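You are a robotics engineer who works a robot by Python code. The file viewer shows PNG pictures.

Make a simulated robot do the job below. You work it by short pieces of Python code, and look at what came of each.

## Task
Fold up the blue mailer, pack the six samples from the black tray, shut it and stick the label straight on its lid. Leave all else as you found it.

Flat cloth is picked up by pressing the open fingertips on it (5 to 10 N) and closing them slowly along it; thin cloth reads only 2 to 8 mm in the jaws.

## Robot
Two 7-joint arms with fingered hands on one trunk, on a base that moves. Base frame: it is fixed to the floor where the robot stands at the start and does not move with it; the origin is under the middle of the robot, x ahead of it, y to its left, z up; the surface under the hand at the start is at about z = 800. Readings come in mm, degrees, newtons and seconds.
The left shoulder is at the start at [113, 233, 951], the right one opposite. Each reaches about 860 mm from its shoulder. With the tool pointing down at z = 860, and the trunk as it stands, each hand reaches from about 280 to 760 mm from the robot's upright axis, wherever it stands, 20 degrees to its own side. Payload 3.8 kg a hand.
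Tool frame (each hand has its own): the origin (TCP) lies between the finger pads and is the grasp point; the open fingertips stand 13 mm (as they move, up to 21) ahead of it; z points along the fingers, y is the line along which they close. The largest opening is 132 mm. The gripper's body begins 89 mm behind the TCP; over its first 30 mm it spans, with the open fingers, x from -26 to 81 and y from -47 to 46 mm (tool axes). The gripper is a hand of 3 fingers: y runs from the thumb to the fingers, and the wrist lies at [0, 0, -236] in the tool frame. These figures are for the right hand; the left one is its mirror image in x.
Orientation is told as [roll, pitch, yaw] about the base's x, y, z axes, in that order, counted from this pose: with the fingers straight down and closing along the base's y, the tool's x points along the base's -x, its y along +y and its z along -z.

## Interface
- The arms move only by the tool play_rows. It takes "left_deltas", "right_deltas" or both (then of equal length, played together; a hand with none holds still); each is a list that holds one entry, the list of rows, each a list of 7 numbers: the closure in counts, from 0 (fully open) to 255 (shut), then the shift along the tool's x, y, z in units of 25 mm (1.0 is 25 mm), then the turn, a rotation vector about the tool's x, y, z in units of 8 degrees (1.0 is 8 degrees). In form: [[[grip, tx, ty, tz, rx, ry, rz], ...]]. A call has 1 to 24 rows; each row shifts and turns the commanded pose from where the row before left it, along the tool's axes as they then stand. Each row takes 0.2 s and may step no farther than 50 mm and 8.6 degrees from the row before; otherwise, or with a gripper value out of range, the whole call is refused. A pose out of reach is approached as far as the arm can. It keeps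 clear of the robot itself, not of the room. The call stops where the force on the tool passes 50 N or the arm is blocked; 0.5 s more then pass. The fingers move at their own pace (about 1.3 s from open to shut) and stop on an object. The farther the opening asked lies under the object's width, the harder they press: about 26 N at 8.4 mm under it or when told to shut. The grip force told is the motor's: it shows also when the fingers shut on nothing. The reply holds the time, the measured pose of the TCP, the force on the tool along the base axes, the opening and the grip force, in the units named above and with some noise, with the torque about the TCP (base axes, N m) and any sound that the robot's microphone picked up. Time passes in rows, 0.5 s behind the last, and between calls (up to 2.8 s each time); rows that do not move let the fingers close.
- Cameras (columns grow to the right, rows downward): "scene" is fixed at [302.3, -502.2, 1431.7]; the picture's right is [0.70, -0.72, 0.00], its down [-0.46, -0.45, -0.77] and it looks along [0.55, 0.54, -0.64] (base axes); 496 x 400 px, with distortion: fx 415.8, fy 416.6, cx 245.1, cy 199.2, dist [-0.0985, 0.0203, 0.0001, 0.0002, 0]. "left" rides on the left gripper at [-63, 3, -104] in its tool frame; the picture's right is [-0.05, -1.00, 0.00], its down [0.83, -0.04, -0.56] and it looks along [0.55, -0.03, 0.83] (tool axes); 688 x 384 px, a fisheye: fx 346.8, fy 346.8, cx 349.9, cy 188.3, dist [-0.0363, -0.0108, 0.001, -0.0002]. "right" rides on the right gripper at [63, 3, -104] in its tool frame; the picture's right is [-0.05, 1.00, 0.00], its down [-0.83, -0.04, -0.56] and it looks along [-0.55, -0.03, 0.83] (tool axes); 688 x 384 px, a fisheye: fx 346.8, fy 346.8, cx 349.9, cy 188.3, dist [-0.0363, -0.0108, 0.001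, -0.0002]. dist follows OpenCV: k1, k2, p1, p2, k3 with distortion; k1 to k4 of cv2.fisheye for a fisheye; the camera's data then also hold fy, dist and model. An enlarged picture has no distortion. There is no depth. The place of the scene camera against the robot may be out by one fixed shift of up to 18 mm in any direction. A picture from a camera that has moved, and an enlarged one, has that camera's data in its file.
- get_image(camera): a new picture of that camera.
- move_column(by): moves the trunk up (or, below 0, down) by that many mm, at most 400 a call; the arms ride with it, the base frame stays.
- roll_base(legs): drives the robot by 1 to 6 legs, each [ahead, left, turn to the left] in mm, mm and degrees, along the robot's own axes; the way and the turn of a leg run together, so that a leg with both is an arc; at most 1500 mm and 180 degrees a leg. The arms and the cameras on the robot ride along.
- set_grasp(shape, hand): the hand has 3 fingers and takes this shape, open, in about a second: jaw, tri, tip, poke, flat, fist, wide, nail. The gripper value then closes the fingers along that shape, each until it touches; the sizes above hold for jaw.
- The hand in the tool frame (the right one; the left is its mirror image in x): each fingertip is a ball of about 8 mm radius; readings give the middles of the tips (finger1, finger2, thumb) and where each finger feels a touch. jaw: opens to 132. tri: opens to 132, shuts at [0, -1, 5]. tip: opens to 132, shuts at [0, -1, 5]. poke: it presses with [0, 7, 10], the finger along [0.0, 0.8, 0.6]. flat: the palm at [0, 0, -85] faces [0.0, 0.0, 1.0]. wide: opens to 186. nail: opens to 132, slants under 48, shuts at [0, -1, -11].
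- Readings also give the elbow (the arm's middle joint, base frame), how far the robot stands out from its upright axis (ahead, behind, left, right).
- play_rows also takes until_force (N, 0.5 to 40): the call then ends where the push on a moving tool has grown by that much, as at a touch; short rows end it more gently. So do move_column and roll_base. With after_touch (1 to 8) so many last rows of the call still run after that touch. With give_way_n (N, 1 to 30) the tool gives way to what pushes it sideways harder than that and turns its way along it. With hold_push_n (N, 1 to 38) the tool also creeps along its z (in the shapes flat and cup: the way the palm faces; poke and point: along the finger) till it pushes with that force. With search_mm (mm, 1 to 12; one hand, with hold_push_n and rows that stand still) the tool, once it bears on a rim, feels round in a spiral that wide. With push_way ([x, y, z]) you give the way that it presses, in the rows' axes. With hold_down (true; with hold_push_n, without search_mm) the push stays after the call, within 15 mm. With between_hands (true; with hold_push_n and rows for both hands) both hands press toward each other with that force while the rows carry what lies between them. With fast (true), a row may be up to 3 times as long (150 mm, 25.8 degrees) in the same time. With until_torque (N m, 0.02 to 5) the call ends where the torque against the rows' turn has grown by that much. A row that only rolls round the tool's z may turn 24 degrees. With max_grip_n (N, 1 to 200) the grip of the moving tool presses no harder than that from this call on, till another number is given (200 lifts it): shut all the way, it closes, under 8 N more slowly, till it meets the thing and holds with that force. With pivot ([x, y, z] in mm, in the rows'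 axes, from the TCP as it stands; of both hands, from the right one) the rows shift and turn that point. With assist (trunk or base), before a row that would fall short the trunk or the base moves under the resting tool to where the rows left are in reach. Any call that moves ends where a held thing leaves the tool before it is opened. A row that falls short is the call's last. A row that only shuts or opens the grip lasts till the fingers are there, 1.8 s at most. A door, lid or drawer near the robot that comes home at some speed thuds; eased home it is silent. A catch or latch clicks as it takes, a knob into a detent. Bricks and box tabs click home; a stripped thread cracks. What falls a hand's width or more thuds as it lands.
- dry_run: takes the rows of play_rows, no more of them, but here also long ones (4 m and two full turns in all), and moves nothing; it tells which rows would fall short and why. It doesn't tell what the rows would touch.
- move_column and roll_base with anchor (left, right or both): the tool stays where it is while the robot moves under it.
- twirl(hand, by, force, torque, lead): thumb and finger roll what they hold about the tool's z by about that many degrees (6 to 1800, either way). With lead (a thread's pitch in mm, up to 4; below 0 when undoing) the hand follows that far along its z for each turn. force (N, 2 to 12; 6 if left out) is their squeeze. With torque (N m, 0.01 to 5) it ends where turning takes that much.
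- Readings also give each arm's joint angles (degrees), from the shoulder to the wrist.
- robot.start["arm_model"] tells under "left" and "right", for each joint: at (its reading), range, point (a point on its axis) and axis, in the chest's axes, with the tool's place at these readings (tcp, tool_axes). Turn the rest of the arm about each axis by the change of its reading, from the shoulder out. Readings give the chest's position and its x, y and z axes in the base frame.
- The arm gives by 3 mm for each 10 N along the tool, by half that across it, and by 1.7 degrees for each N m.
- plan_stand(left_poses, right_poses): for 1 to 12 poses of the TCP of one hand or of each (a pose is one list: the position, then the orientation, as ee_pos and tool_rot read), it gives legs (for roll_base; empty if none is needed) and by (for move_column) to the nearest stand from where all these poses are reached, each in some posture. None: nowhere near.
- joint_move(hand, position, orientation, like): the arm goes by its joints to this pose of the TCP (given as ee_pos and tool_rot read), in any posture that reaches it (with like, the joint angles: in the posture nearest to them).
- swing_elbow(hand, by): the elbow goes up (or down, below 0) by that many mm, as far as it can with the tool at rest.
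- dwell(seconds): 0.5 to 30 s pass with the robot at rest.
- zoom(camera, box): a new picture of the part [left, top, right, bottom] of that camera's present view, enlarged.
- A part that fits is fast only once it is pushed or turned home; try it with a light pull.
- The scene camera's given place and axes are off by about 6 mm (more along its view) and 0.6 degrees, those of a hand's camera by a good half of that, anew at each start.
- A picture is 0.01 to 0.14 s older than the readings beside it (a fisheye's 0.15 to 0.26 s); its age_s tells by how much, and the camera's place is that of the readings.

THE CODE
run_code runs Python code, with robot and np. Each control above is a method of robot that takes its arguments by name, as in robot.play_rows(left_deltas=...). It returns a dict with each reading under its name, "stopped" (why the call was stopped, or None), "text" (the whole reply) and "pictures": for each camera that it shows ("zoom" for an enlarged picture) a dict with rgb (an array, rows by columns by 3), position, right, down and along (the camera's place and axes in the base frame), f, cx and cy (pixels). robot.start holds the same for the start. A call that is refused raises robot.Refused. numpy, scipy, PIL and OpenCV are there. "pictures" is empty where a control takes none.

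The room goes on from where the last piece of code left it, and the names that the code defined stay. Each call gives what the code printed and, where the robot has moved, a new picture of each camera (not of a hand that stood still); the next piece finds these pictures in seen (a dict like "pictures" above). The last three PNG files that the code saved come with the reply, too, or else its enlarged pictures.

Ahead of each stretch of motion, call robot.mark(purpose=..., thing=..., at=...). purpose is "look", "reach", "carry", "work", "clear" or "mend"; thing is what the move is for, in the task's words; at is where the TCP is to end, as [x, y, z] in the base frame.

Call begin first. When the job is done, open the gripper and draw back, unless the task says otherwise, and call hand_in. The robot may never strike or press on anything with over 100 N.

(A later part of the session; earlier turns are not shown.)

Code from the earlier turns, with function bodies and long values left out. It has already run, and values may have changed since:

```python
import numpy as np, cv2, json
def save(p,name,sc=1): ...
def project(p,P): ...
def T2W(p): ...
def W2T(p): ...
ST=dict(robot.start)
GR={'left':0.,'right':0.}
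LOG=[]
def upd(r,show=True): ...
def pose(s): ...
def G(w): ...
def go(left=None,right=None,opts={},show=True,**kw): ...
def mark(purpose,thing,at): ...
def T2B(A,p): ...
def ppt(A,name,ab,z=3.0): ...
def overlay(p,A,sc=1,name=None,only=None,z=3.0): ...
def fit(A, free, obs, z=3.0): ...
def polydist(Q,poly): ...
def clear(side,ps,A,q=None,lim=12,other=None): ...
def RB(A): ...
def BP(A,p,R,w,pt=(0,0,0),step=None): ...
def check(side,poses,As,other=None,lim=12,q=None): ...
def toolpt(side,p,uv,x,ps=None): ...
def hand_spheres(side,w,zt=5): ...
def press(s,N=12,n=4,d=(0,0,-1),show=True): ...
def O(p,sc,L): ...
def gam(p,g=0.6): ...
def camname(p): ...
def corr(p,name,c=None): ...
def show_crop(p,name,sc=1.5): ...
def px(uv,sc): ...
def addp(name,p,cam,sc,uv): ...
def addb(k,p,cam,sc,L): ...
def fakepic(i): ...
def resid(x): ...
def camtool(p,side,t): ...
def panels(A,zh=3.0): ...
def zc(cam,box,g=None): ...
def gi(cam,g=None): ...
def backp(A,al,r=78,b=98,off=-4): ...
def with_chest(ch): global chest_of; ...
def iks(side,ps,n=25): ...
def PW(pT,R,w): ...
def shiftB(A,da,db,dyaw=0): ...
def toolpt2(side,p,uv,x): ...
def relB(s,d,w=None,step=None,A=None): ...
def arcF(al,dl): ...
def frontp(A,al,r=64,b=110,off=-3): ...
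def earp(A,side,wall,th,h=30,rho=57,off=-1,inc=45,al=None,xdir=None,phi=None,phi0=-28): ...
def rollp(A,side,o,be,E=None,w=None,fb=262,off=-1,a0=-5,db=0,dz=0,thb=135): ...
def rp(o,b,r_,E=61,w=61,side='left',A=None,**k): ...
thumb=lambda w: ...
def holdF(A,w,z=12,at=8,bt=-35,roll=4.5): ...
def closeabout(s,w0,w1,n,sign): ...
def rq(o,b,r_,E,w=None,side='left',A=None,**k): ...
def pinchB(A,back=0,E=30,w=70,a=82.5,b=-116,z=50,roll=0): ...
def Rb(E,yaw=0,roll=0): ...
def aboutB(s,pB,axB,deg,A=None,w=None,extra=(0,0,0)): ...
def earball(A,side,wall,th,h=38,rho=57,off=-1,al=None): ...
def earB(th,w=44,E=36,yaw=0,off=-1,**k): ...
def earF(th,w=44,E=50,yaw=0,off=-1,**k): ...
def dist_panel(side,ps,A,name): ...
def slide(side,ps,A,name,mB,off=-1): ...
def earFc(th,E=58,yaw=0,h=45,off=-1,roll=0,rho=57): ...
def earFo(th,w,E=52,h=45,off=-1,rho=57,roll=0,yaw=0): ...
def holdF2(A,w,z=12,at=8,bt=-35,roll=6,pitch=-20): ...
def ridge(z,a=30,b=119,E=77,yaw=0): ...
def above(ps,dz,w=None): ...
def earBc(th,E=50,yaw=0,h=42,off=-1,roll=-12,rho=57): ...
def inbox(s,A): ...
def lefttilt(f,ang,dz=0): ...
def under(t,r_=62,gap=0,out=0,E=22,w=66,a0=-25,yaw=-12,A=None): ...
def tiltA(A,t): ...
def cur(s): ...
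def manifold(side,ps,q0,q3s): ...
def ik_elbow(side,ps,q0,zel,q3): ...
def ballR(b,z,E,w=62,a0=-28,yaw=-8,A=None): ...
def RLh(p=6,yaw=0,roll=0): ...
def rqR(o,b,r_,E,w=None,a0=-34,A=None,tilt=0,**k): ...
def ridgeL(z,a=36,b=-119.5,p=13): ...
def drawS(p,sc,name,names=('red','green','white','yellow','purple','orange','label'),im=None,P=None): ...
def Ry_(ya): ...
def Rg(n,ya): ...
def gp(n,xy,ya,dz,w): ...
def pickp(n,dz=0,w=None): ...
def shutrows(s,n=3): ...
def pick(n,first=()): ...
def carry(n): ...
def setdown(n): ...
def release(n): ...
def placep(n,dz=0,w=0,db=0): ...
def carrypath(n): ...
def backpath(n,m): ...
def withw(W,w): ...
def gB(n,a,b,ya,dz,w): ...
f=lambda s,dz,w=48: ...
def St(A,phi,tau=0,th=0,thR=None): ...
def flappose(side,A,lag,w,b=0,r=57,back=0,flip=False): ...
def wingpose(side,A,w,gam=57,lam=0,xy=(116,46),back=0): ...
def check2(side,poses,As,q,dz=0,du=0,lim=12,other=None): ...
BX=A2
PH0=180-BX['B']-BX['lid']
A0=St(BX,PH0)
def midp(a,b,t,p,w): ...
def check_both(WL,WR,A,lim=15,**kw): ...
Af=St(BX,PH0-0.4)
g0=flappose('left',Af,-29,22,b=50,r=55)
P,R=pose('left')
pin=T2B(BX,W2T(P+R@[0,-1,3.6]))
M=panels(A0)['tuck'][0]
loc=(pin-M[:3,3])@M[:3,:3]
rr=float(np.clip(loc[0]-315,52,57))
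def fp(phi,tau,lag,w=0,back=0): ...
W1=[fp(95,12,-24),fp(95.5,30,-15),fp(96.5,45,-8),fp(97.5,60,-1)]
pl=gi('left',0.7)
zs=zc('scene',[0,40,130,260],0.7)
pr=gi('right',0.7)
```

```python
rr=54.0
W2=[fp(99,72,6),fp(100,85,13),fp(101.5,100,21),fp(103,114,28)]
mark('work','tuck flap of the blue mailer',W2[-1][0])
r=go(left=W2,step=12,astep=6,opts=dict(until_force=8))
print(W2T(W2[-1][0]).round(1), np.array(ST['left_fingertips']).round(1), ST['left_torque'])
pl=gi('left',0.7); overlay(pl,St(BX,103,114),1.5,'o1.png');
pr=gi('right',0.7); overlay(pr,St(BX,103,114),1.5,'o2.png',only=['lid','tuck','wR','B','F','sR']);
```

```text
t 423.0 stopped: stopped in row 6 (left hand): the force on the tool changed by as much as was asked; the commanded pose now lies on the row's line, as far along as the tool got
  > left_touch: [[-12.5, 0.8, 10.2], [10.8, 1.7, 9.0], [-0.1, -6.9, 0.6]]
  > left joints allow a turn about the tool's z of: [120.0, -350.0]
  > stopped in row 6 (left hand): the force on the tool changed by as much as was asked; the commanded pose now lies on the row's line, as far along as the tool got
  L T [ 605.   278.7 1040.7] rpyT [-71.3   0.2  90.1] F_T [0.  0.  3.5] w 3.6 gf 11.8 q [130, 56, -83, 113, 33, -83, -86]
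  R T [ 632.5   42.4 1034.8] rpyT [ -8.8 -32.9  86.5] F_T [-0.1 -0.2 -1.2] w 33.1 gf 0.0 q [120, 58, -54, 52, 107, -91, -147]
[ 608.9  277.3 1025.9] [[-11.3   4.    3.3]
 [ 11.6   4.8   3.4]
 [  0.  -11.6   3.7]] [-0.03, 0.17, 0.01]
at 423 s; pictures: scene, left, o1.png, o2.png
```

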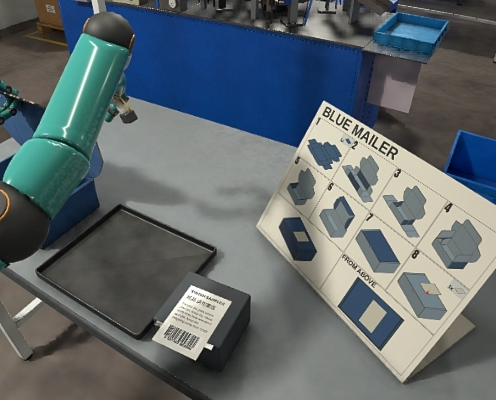

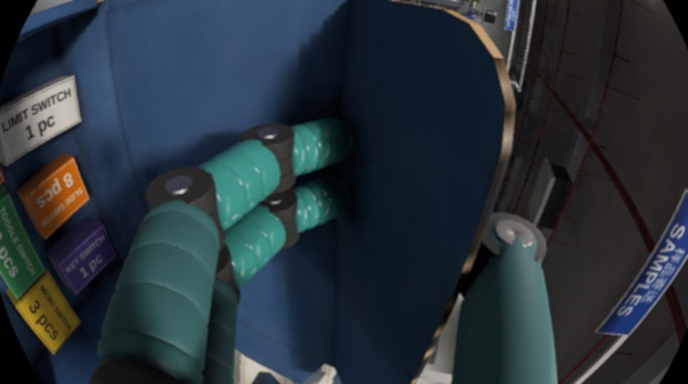

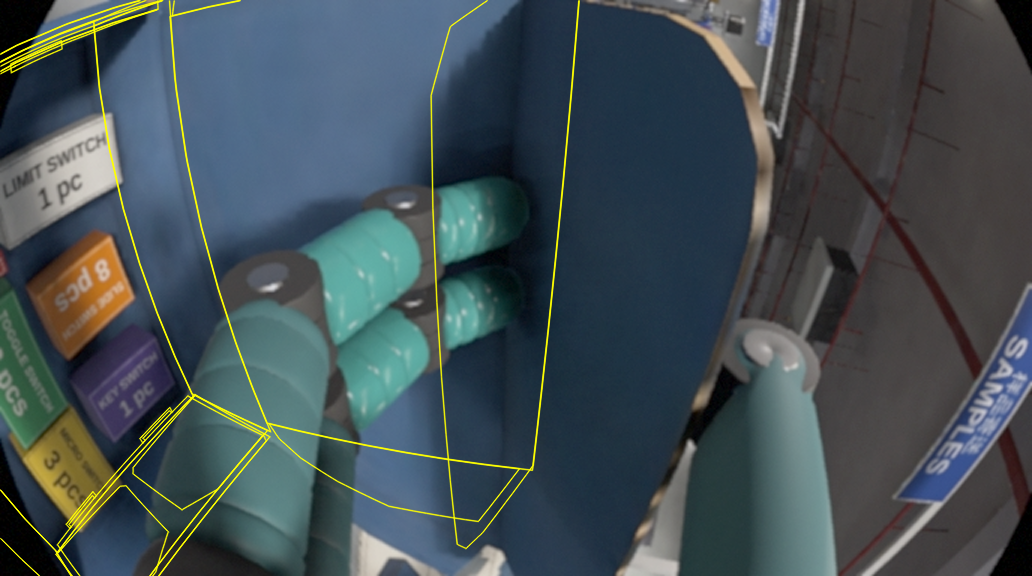

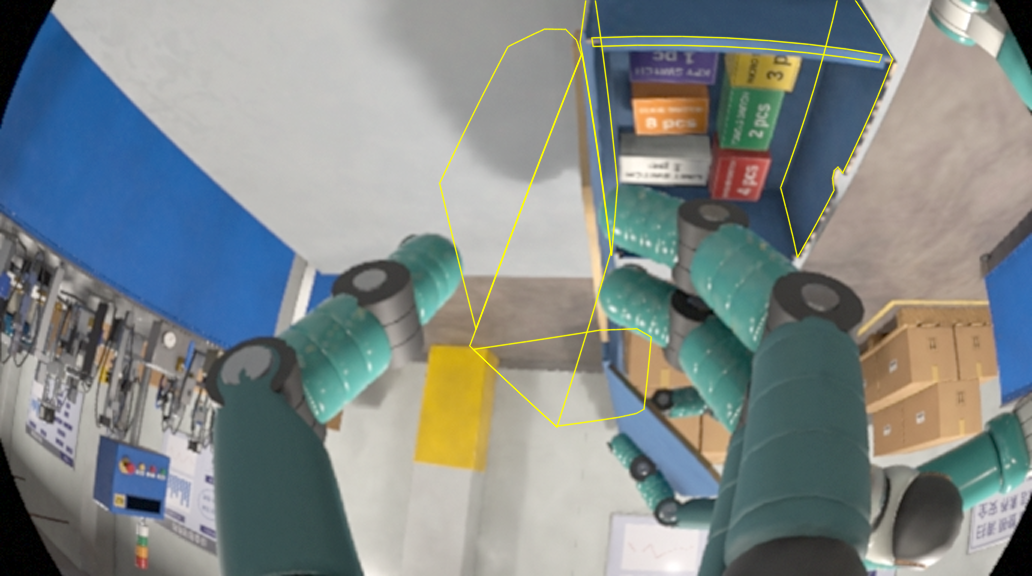

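```python
z1=zc('right',[370,200,520,384],0.7); save(z1,'z1.png',1.4)
zs=zc('scene',[0,60,90,200],0.7); save(zs,'z2.png',2.2)
obs=O(pr,1.5,[('wR',(285,-179),(588,188)),('lid',(315,-114),(604,362)),('wR',(308,-114),(605,342))])
obs+=O(pl,1.5,[('tuck',(384,90),(752,88)),('tuck',(378,104),(708,32)),('lid',(315,-114),(503,548))])
A3=fit(St(BX,85,38),['lid','tuck'],obs); print('phi',180-A3['B']-A3['lid'])
overlay(pl,A3,1.5,'o1.png',only=['lid','tuck','wR','B','F','sR']);
P,R=pose('left'); M=panels(A3)['tuck'][0]
for t in ST['left_fingertips']+ST['left_touch']: print(((T2B(BX,W2T(P+R@np.array(t)))-M[:3,3])@M[:3,:3]).round(1))
```

```text
{'lid': 8.6, 'tuck': 49.2} res [ 1.8  0.8  0.9 16.6  7.5  1.2]
phi 84.60000000000001
[321.4  61.8   8.8]
[321.1  38.8   9.5]
[325.5  50.5  -6.2]
[315.7  63.    3.8]
[316.6  39.7   4.9]
[327.1  50.6  -0.8]
at 423 s; pictures: z1.png, z2.png, o1.png
```

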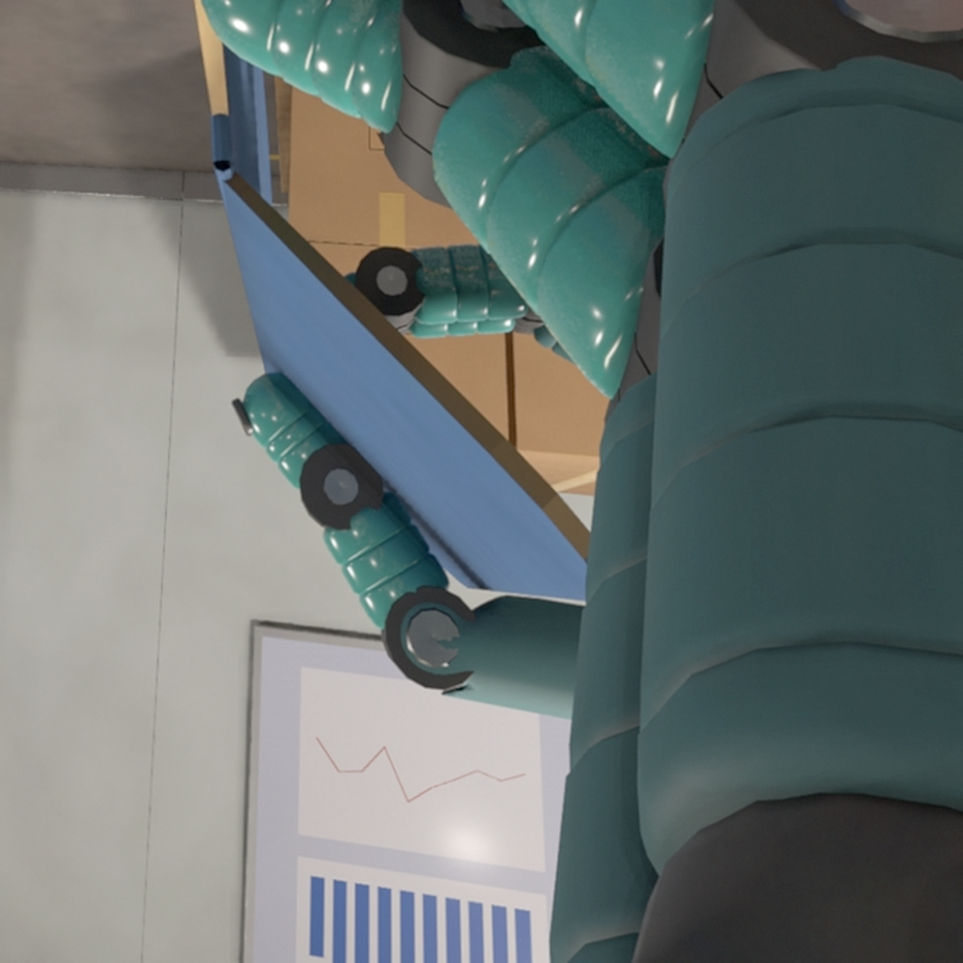

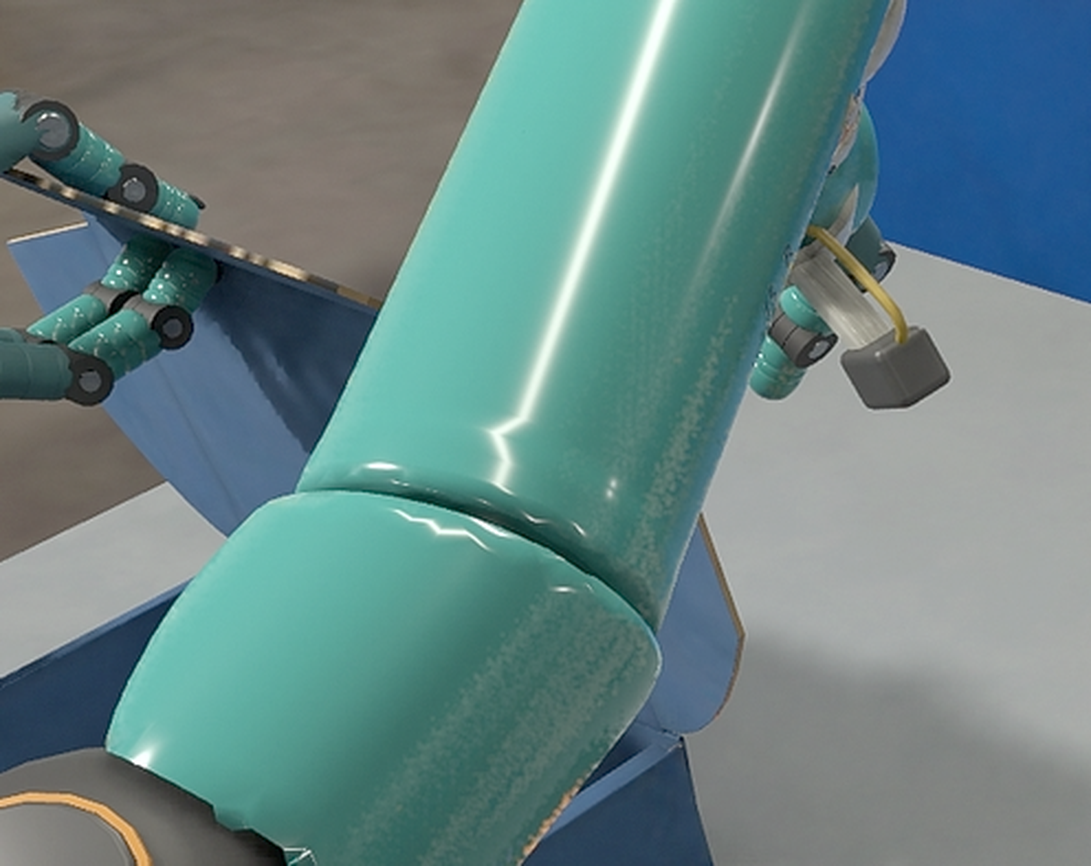

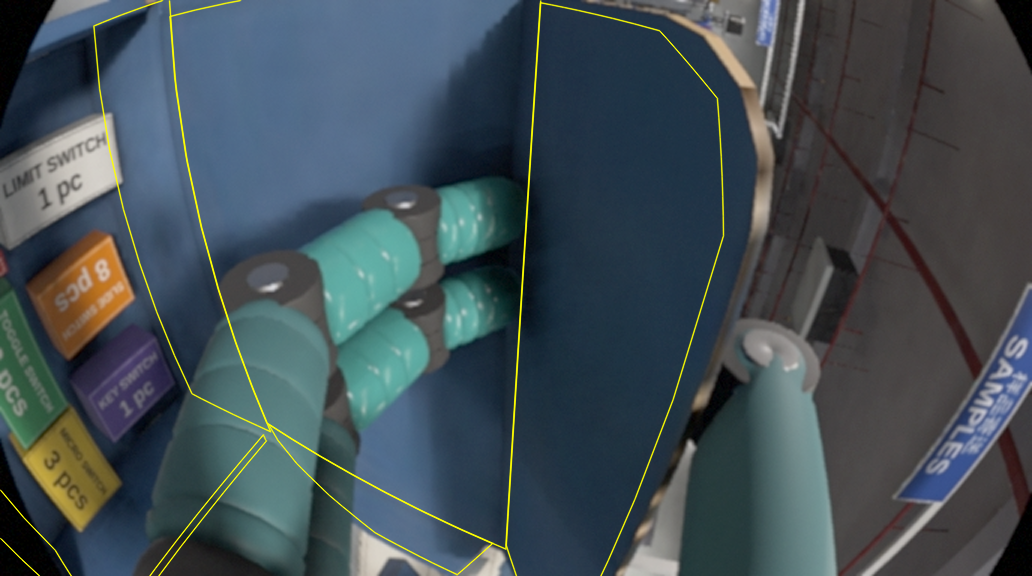

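```python
r=upd(robot.dwell(seconds=1.5),False); print(r['text'])
for L in LOG[-5:]: print(L['clock'],W2T(L['left_contact_force']).round(2),W2T(L['left_torque']).round(3),L['left_finger_force'])
print(LOG[-2]['text'])
```

```text
clock: 424.5
left_ee_pos: [523.5, 412.2, 1040.3]
left_tool_rot: [-71.3, 0.2, 103.5]
left_contact_force: [-1.0, 1.5, 2.6]
left_mean force: [-0.35, 0.72, 3.15]
left_torque: [-0.06, 0.13, -0.02]
left_gripper_width: 4.7
left_finger_force: 11.8
left_shape: jaw
left_fingertips: [[-11.9, 3.9, 3.1], [12.4, 3.2, 2.6], [-0.2, -12.4, 3.7]]
left_touch: [[-12.0, -0.4, 7.9], [10.1, 1.2, 9.8], [-0.4, -7.4, 1.1]]
left_joint angles: [129.6, 55.6, -83.4, 113.4, 32.9, -83.1, -85.6]
left_elbow: [183.9, 632.3, 1139.6]
right_ee_pos: [606.8, 187.0, 1033.4]
right_tool_rot: [-8.8, -32.9, 100.0]
right_contact_force: [0.3, 1.5, 0.5]
right_mean force: [0.0, -0.12, 0.1]
right_torque: [0.02, 0.0, 0.0]
right_gripper_width: 33.1
right_finger_force: 0.2
right_shape: jaw
right_fingertips: [[12.0, 24.7, 5.3], [-11.9, 24.5, 4.8], [0.1, -26.3, 3.4]]
right_joint angles: [119.8, 57.9, -53.6, 52.3, 106.9, -90.8, -146.8]
right_elbow: [351.7, -75.8, 1108.0]
trunk travel left (down, up): [-342.0, 140.0]
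robot x, y, heading: [-106.8, 201.3, 13.6]
stands out: [747.0, 280.0, 412.0, 446.0]
chest position: [-59.2, 210.7, 1041.1]
chest axes: [[0.8439, 0.2056, -0.4955], [-0.2367, 0.9716, -0.0001], [0.4814, 0.1173, 0.8686]]
416.1 [-0.55 -0.59  0.4 ] [-0.002 -0.01   0.01 ] 0.1
417.6 [-0.44  0.72  0.1 ] [ 0.013  0.141 -0.01 ] 12.1
420.2 [-1.25  1.64 11.3 ] [ 0.014  0.017 -0.02 ] 12.4
423.0 [0.  0.  3.5] [0.011 0.172 0.01 ] 11.8
424.5 [-0.62  1.69  2.6 ] [-0.028  0.14  -0.02 ] 11.8
clock: 423.0
left_ee_pos: [523.2, 412.2, 1040.7]
left_tool_rot: [-71.3, 0.2, 103.6]
left_contact_force: [0.0, 0.0, 3.5]
left_torque: [-0.03, 0.17, 0.01]
left_gripper_width: 3.6
left_finger_force: 11.8
left_shape: jaw
left_fingertips: [[-11.3, 4.0, 3.3], [11.6, 4.8, 3.4], [0.0, -11.6, 3.7]]
left_touch: [[-12.5, 0.8, 10.2], [10.8, 1.7, 9.0], [-0.1, -6.9, 0.6]]
left_joint angles: [129.7, 55.6, -83.3, 113.4, 33.0, -83.2, -85.6]
left_elbow: [183.9, 632.3, 1139.6]
right_ee_pos: [605.1, 188.9, 1034.8]
right_tool_rot: [-8.8, -32.9, 100.0]
right_contact_force: [-0.1, -0.2, -1.2]
right_torque: [-0.02, -0.01, -0.02]
right_gripper_width: 33.1
right_finger_force: 0.0
right_shape: jaw
right_fingertips: [[12.0, 24.7, 5.3], [-11.9, 24.5, 4.8], [0.1, -26.3, 3.4]]
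right_joint angles: [119.8, 57.9, -53.6, 52.3, 106.9, -90.8, -146.8]
right_elbow: [351.7, -75.8, 1108.0]
left joints allow a turn about the tool's z of: [120.0, -350.0]
trunk travel left (down, up): [-342.0, 140.0]
robot x, y, heading: [-106.8, 201.3, 13.6]
stands out: [747.0, 280.0, 412.0, 446.0]
chest position: [-59.8, 210.6, 1040.7]
chest axes: [[0.844, 0.2056, -0.4954], [-0.2367, 0.9716, 0.0], [0.4813, 0.1173, 0.8686]]
stopped in row 6 (left hand): the force on the tool changed by as much as was asked; the commanded pose now lies on the row's line, as far along as the tool got
at 424 s; pictures: scene
```

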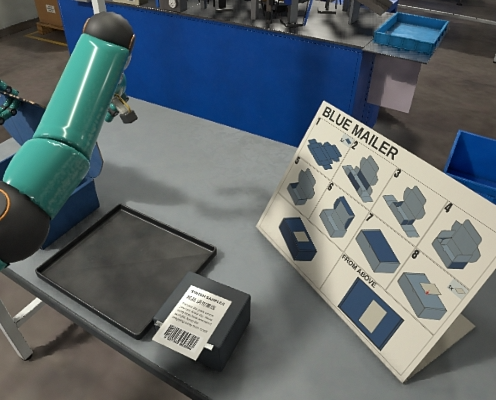

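```python
def fq(phi,tau,lag,r,w): return flappose('left',St(BX,phi,tau),lag,w,b=49.5,r=r)
Wm=[fq(86,36,-25,13,18),fq(89,24,-24,27,22),fq(92,13,-24,43,22),fq(93,9,-25,56,22)]
mark('mend','tuck flap of the blue mailer',Wm[-1][0])
upd(robot.play_rows(left_deltas=[[[G(16),0,0,0,0,0,0]]],max_grip_n=200),False); GR['left']=G(16)
r=go(left=Wm,step=16,astep=7)
pl=gi('left',0.7); overlay(pl,St(BX,93,9),1.5,'o1.png');
pr=gi('right',0.7); overlay(pr,St(BX,93,9),1.5,'o2.png',only=['lid','tuck','wR','B','F','sR']);
```

```text
t 427.6 stopped: None
  > left joints allow a turn about the tool's z of: [40.0, -300.0]
  L T [ 631.3  276.3 1097.3] rpyT [-30.7  -0.2  89.9] F_T [ 0.7  0.5 -0.2] w 20.9 gf 0.1 q [141, 42, -73, 62, 82, -91, -130]
  R T [ 633.9   40.1 1033.3] rpyT [ -8.8 -32.9  86.5] F_T [0.4 0.7 0.9] w 33.1 gf 0.1 q [120, 58, -54, 52, 107, -91, -147]
at 428 s; pictures: scene, left, o1.png, o2.png
```

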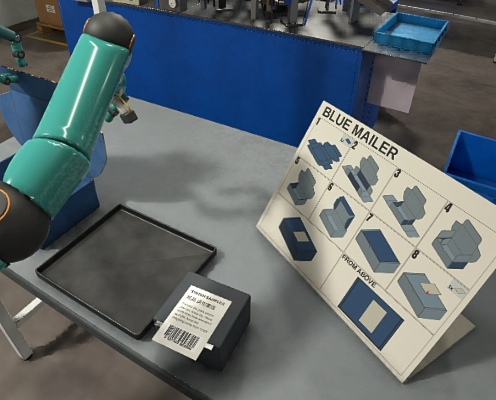

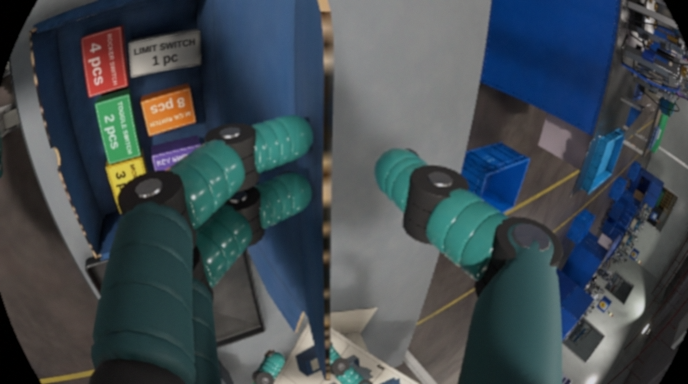

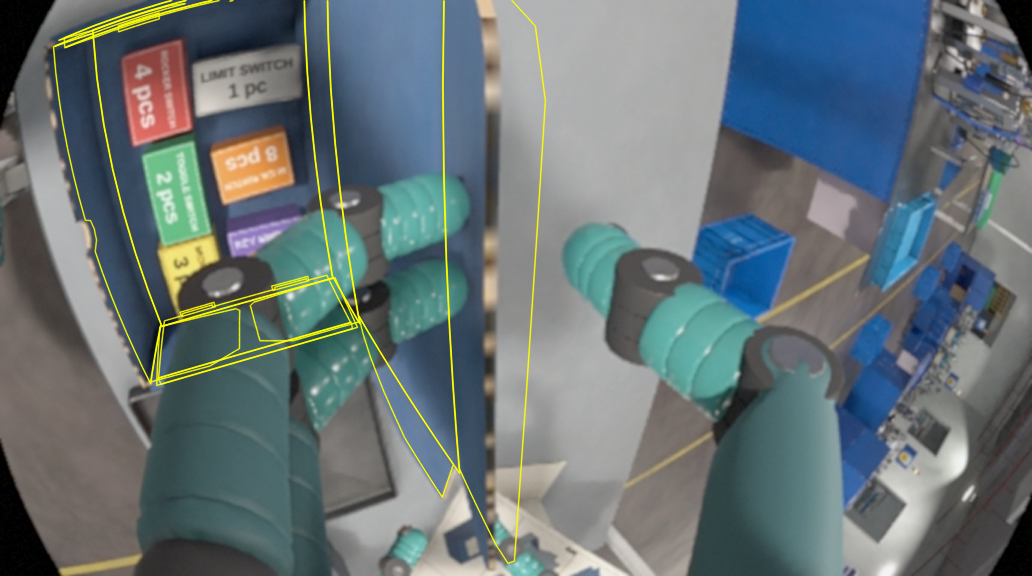

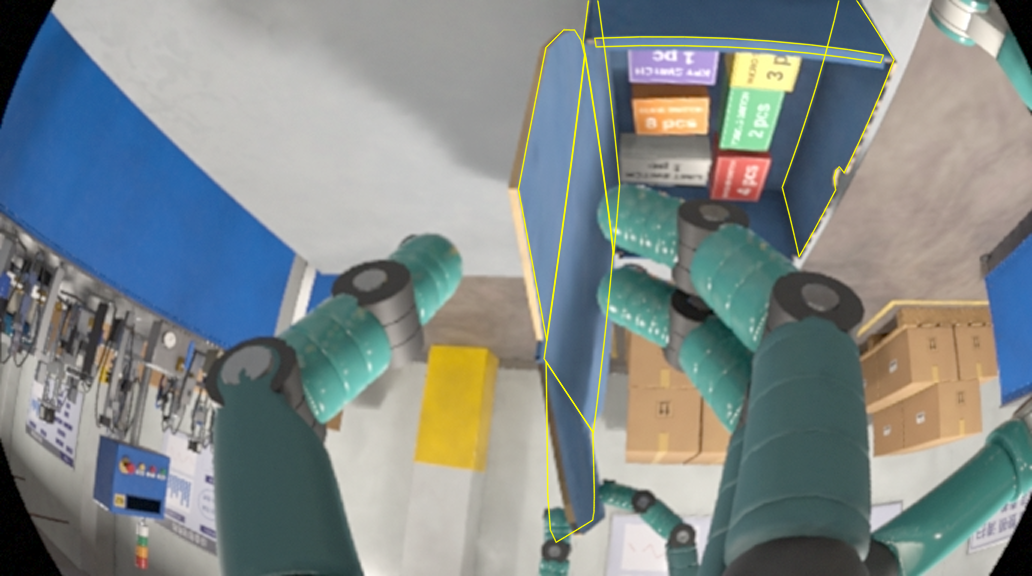

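```python
best=None
for tau in (15,18,21):
    A=St(BX,93.6,tau); E=[T2W(ppt(A,'tuck',(384,b),1.5)) for b in (80,50,-90)]
    print(tau,(project(pl,np.array(E))*1.5).round(),(project(pr,np.array([T2W(ppt(A,'tuck',(384,-90),1.5)),T2W(ppt(A,'wR',(285,-179),1.5))]))*1.5).round())
A=St(BX,93.6,17); M=panels(A)['tuck'][0]; P,R=pose('left')
for t in ST['left_fingertips']: print(((T2B(BX,W2T(P+R@np.array(t)))-M[:3,3])@M[:3,:3]).round(1))
```

```text
15 [[525. 150.]
 [519. 280.]
 [506. 562.]] [[564. 540.]
 [508. 189.]]
18 [[507. 152.]
 [503. 283.]
 [498. 564.]] [[573. 539.]
 [508. 189.]]
21 [[488. 153.]
 [487. 285.]
 [489. 566.]] [[582. 538.]
 [508. 189.]]
[365.2  60.6  14.2]
[364.9  36.3  14.8]
[377.3  48.3 -23.2]
at 428 s; pictures: none, as the robot has not moved
```

```python
mark('work','tuck flap of the blue mailer',fq(104,120,22,56,0)[0])
go(left=[fq(93.6,19,-20,56,16)],step=10,show=False)
r=upd(robot.play_rows(left_deltas=[shutrows('left',2)],max_grip_n=200)); GR['left']=255
W1=[fq(94,33,-24,56,0),fq(95,48,-22,56,0),fq(97,65,-13,56,0)]
r=go(left=W1,step=12,astep=6,opts=dict(until_force=12))
print(W2T(W1[-1][0]).round(1), np.array(ST['left_fingertips']).round(1), W2T(ST['left_torque']))
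pl=gi('left',0.7); overlay(pl,St(BX,97,65),1.5,'o1.png');
pr=gi('right',0.7); overlay(pr,St(BX,97,65),1.5,'o2.png',only=['lid','tuck','wR','B','F','sR']);
```

```text
t 430.2 stopped: None
  > left_mean force: [-0.24, -0.27, -0.13]
  > left_touch: [[-11.5, 2.6, 6.9], [11.8, 1.8, 5.5], [0.0, -3.6, 2.6]]
  > right_mean force: [0.08, 0.22, -0.01]
  > left joints allow a turn about the tool's z of: [50.0, -300.0]
  L T [ 626.5  278.2 1095.3] rpyT [-35.3   0.   90.2] F_T [-0.7  0.1  0.2] w 1.1 gf 26.2 q [140, 46, -74, 72, 80, -88, -124]
  R T [ 634.1   40.1 1033.2] rpyT [ -8.9 -32.9  86.6] F_T [ 1.2 -0.5 -0.9] w 33.1 gf 0.1 q [119, 58, -54, 52, 107, -91, -147]
t 432.4 stopped: None
  > left_touch: [[-11.4, 0.6, 6.6], [12.3, 1.7, 6.0], [-0.5, -3.6, 1.5]]
  > left joints allow a turn about the tool's z of: [110.0, -360.0]
  L T [ 596.6  277.7 1072.8] rpyT [-71.6   0.2  89.9] F_T [-1.   0.2  4.3] w 0.7 gf 26.2 q [134, 57, -83, 114, 37, -84, -87]
  R T [ 633.5   40.2 1033.4] rpyT [ -8.9 -32.9  86.6] F_T [ 1.5  0.5 -0.6] w 33.1 gf 0.0 q [120, 58, -54, 52, 107, -91, -147]
[ 599.2  277.7 1068.7] [[-12.    6.2   4. ]
 [ 11.9   6.7   3.9]
 [  0.2  -9.4   3.4]] [-0.01321581  0.11629851  0.04      ]
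at 432 s; pictures: scene, left, o1.png, o2.png
```

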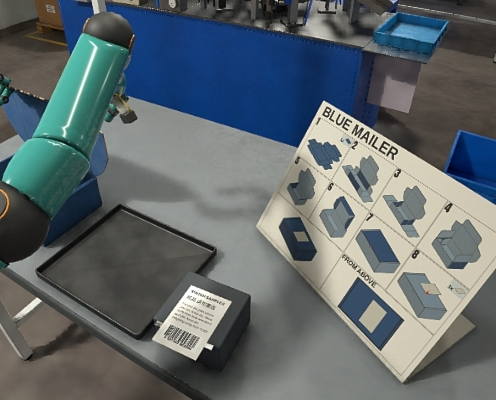

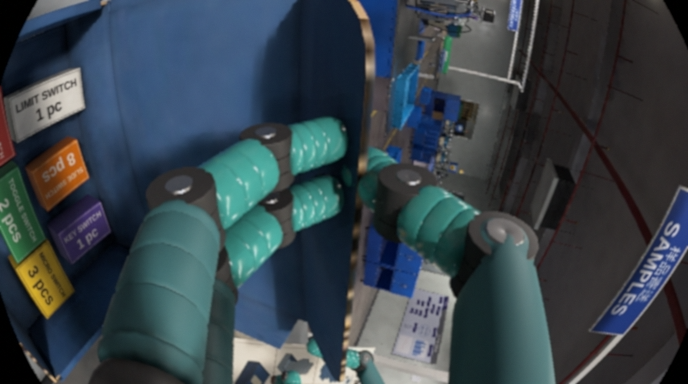

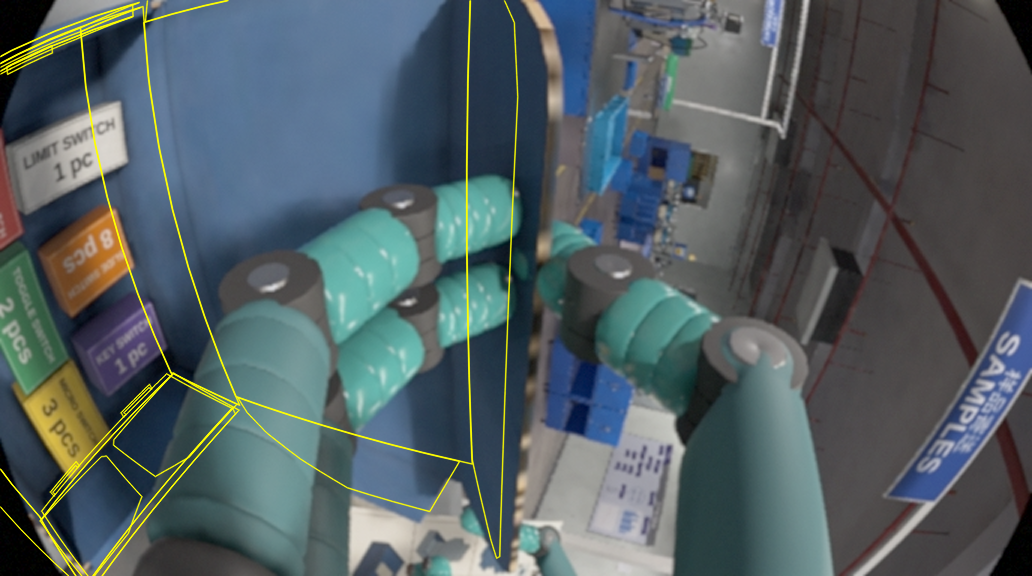

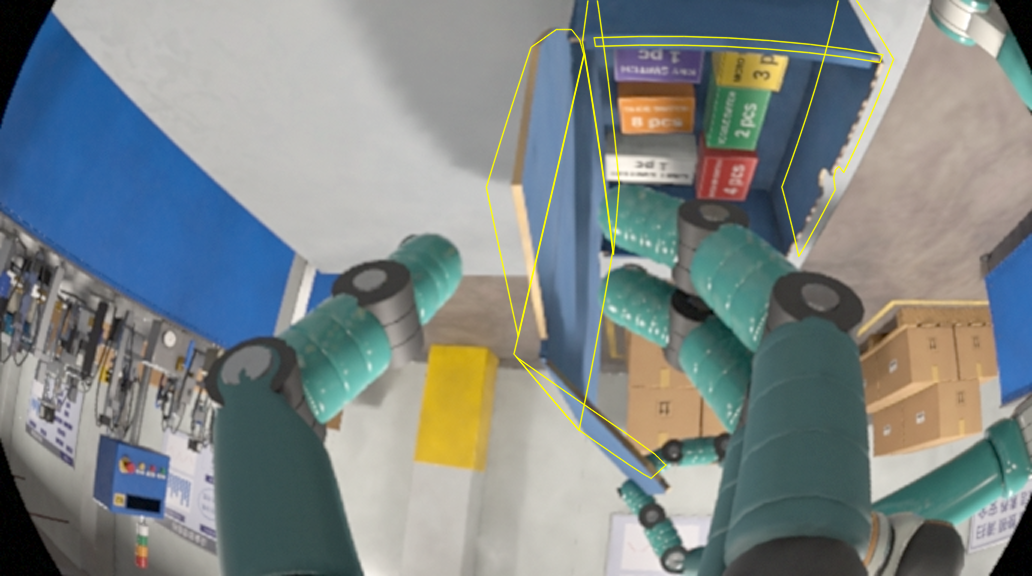

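```python
save(pr,'o2.png',2); save(pl,'o1.png',2)
z1=zc('right',[320,0,620,200],0.7); save(z1,'z1.png',1.5); print(z1['rgb'].shape)
```

```text
(688, 688, 3)
at 432 s; pictures: o2.png, o1.png, z1.png
```

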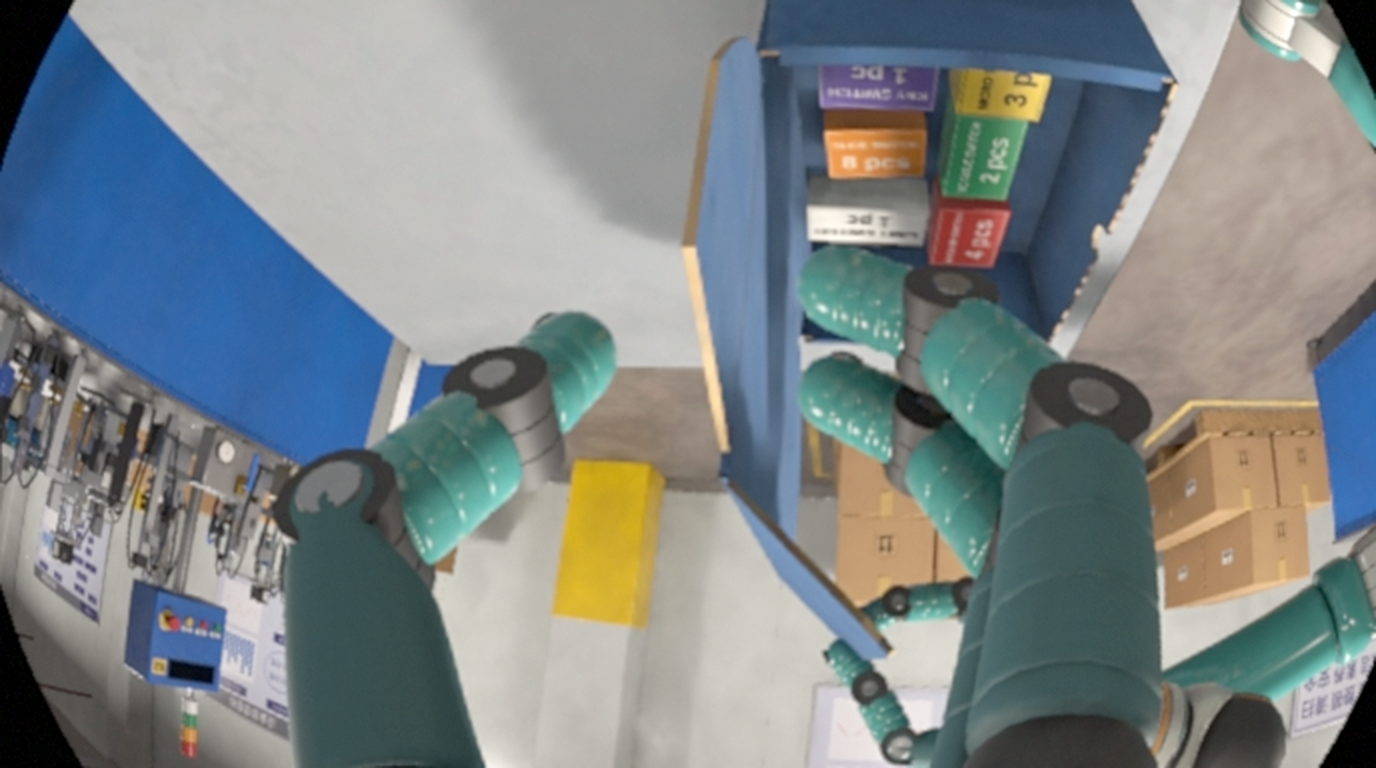

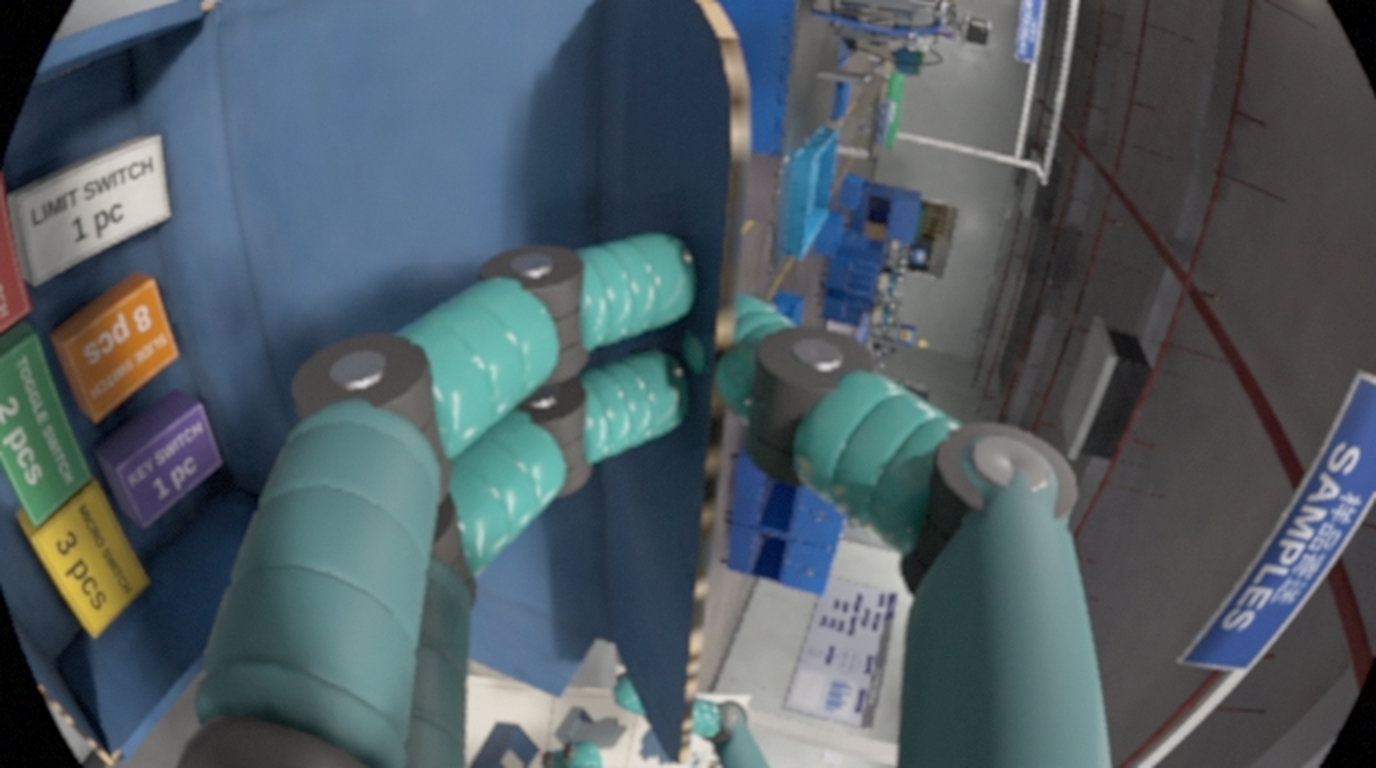

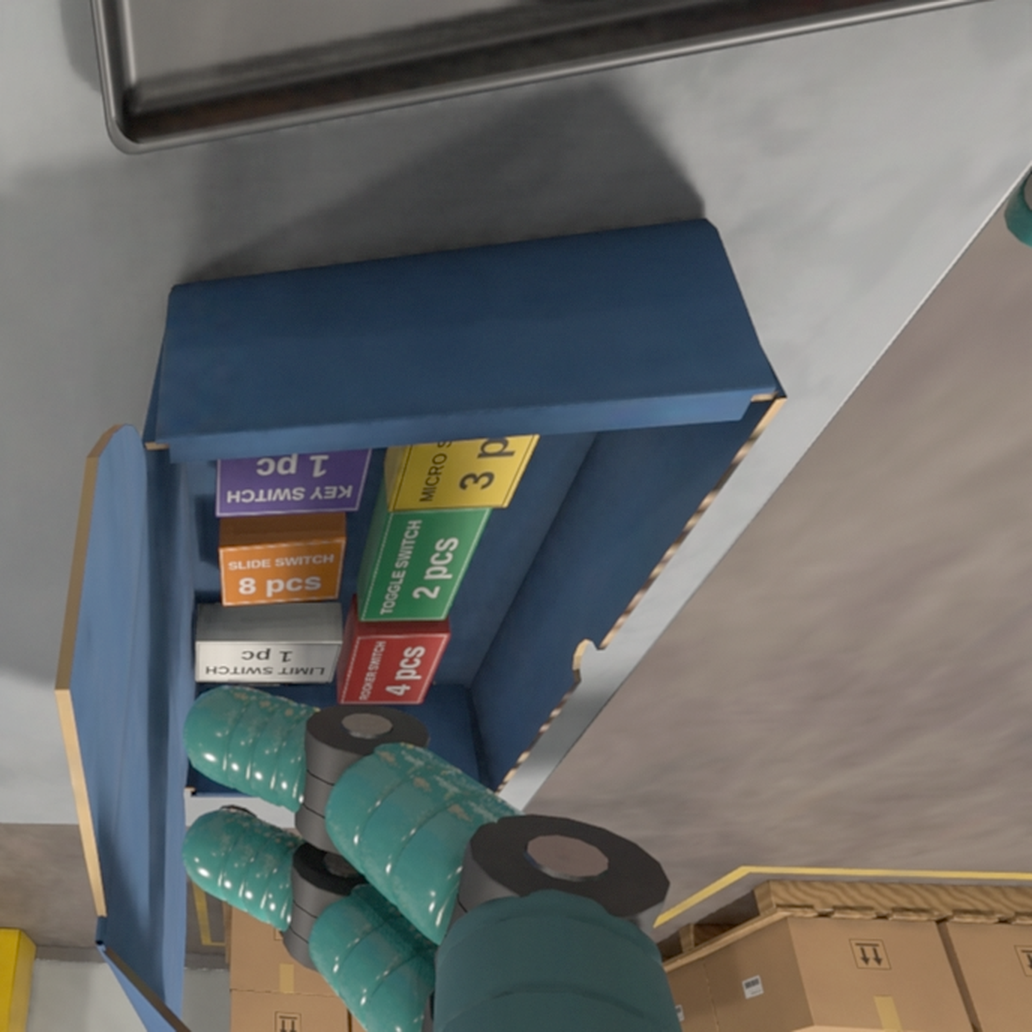

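```python
obs=O(z1,1.5,[('oR',(83,-200,0),(156,442)),('oR',(-83,-200,0),(775,394)),('F',(-156,-122,0),(787,398)),('F',(-156,-11,0),(599,648)),('wR',(285,-179,3),(70,688)),('wR',(226,-179,3),(98,456)),('wR',(308,-114,3),(106,915)),('oL',(83,200,0),(188,797)),('oR',(83,-124.5,0),(175,287)),('oR',(-83,-124.5,0),(707,219))])
obs+=O(pr,2,[('tuck',(384,-90,1.5),(888,650))])+O(pl,2,[('wR',(285,-179,3),(558,695)),('tuck',(384,-90,1.5),(684,755))])
A3=fit(St(BX,90,50),['u','v','yaw','lid','tuck'],obs); print('phi',180-A3['B']-A3['lid'])
overlay(pr,A3,1.5,'o2.png',only=['lid','tuck','wR','B','F','sR']);overlay(pl,A3,1.5,'o1.png',only=['lid','tuck','wR','B','F','sR']);
P,R=pose('left'); M=panels(A3)['tuck'][0]
for t in ST['left_fingertips']: print(((T2B(A3,W2T(P+R@np.array(t)))-M[:3,3])@M[:3,:3]).round(1))
```

```text
{'u': 554.2, 'v': 232.6, 'yaw': -1.8, 'lid': 1.9, 'tuck': 52.3} res [0.9 0.8 2.2 2.5 2.1 2.1 1.4 1.4 2.8 1.4 2.8 3.6 1.9]
phi 91.3
[368.7  58.4  10.4]
[368.1  34.5  10.3]
[374.5  46.4  -4.3]
at 432 s; pictures: o2.png, o1.png
```

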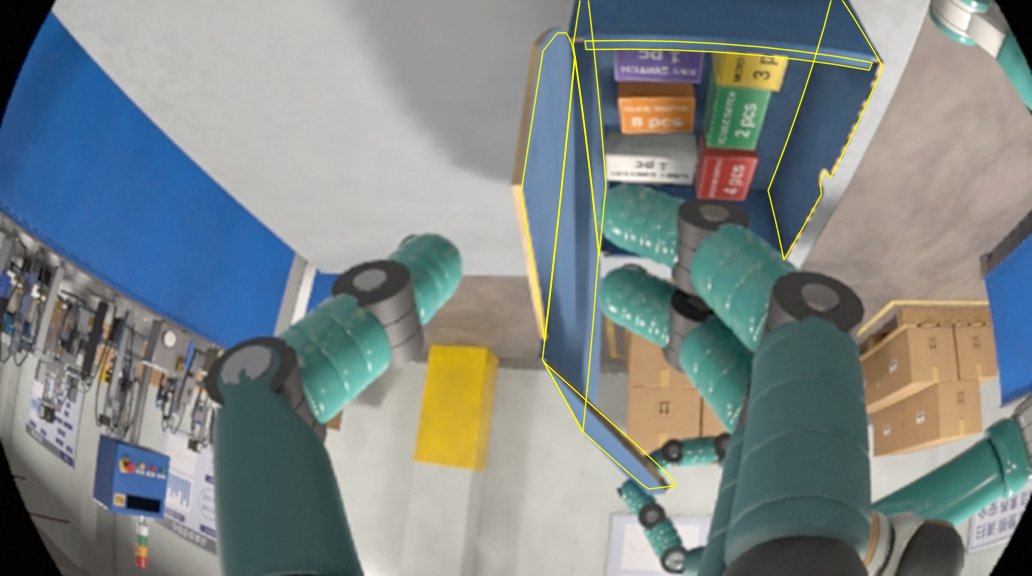

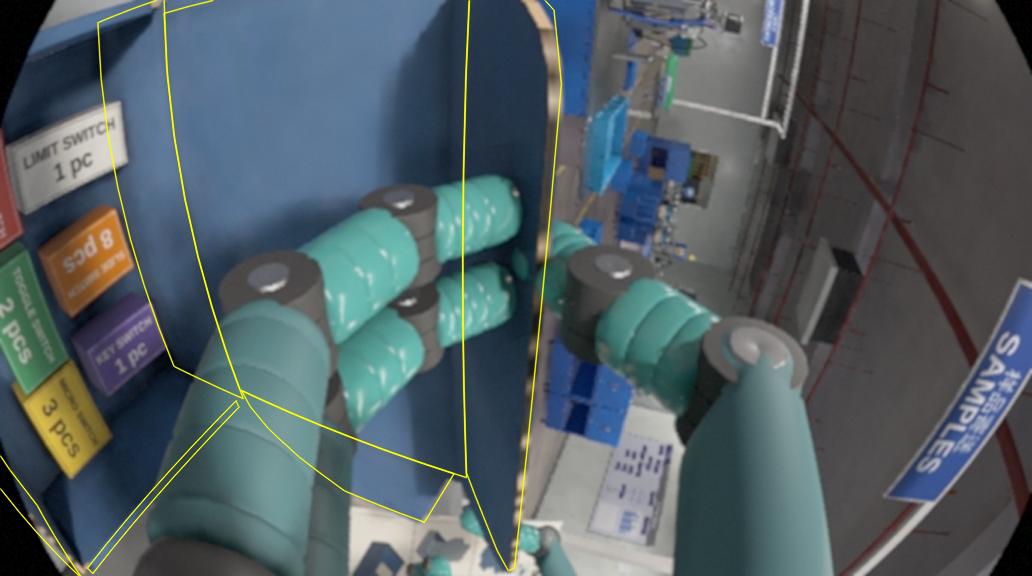

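```python
BX=dict(A3,lid=0,tuck=0)
def fq(phi,tau,lag,r,w): return flappose('left',St(BX,phi,tau),lag,w,b=46.5,r=r)
W2=[fq(90,72,-6,56,0),fq(89.5,90,5,56,0),fq(89,108,15,56,0),fq(89,125,26,56,0)]
check('left',W2,[St(BX,90,72),St(BX,89.5,90),St(BX,89,108),St(BX,89,125)],lim=8)
mark('work','tuck flap of the blue mailer',W2[-1][0])
r=go(left=W2,step=12,astep=6,opts=dict(until_force=10))
print(W2T(W2[-1][0]).round(1), np.array(ST['left_fingertips']).round(1), W2T(ST['left_torque']))
pl=gi('left',0.7); overlay(pl,St(BX,89,122),1.5,'o1.png',only=['lid','tuck','wR','B','F','sR']);
pr=gi('right',0.7); overlay(pr,St(BX,89,122),1.5,'o2.png',only=['lid','tuck','wR','B','F','sR']);
```

```text
0 [ 29.  47. 256.]  [130, 58, -85, 120, 26, -85, -82] ['tuck/thtip -7', 'tuck/th 4']
1 [ 24.  47. 238.]  [126, 56, -89, 123, 12, -90, -76] ['tuck/f+tip -7', 'tuck/f+ 4']
2 [ 25.  46. 220.]  [122, 53, -94, 122, -3, -93, -72] ['tuck/f+tip -7', 'tuck/f+ 3']
3 [ 32.  46. 204.]  [119, 51, -98, 118, -13, -95, -69] ['tuck/f+tip -8', 'tuck/f+ 1']
t 435.9 stopped: None
  > left_touch: [[-11.2, 2.6, 3.1], [11.0, 1.9, 2.1], [-0.7, -2.0, 4.7]]
  > left joints allow a turn about the tool's z of: [150.0, -340.0]
  L T [ 586.1  279.5 1005.6] rpyT [-100.5    0.2   88.2] F_T [-0.7 -0.7  4.9] w 0.8 gf 25.5 q [120, 51, -99, 118, -13, -96, -68]
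  R T [ 633.5   40.1 1033.5] rpyT [ -8.9 -32.9  86.6] F_T [-0.2  1.  -0.1] w 33.1 gf 0.1 q [119, 58, -54, 52, 107, -90, -147]
[ 588.   278.1 1005.2] [[-11.2   7.1   4.8]
 [ 11.8   7.2   5.3]
 [  0.3  -7.5   2.2]] [-0.03306824 -0.09490254  0.03      ]
at 436 s; pictures: scene, left, o1.png, o2.png
```

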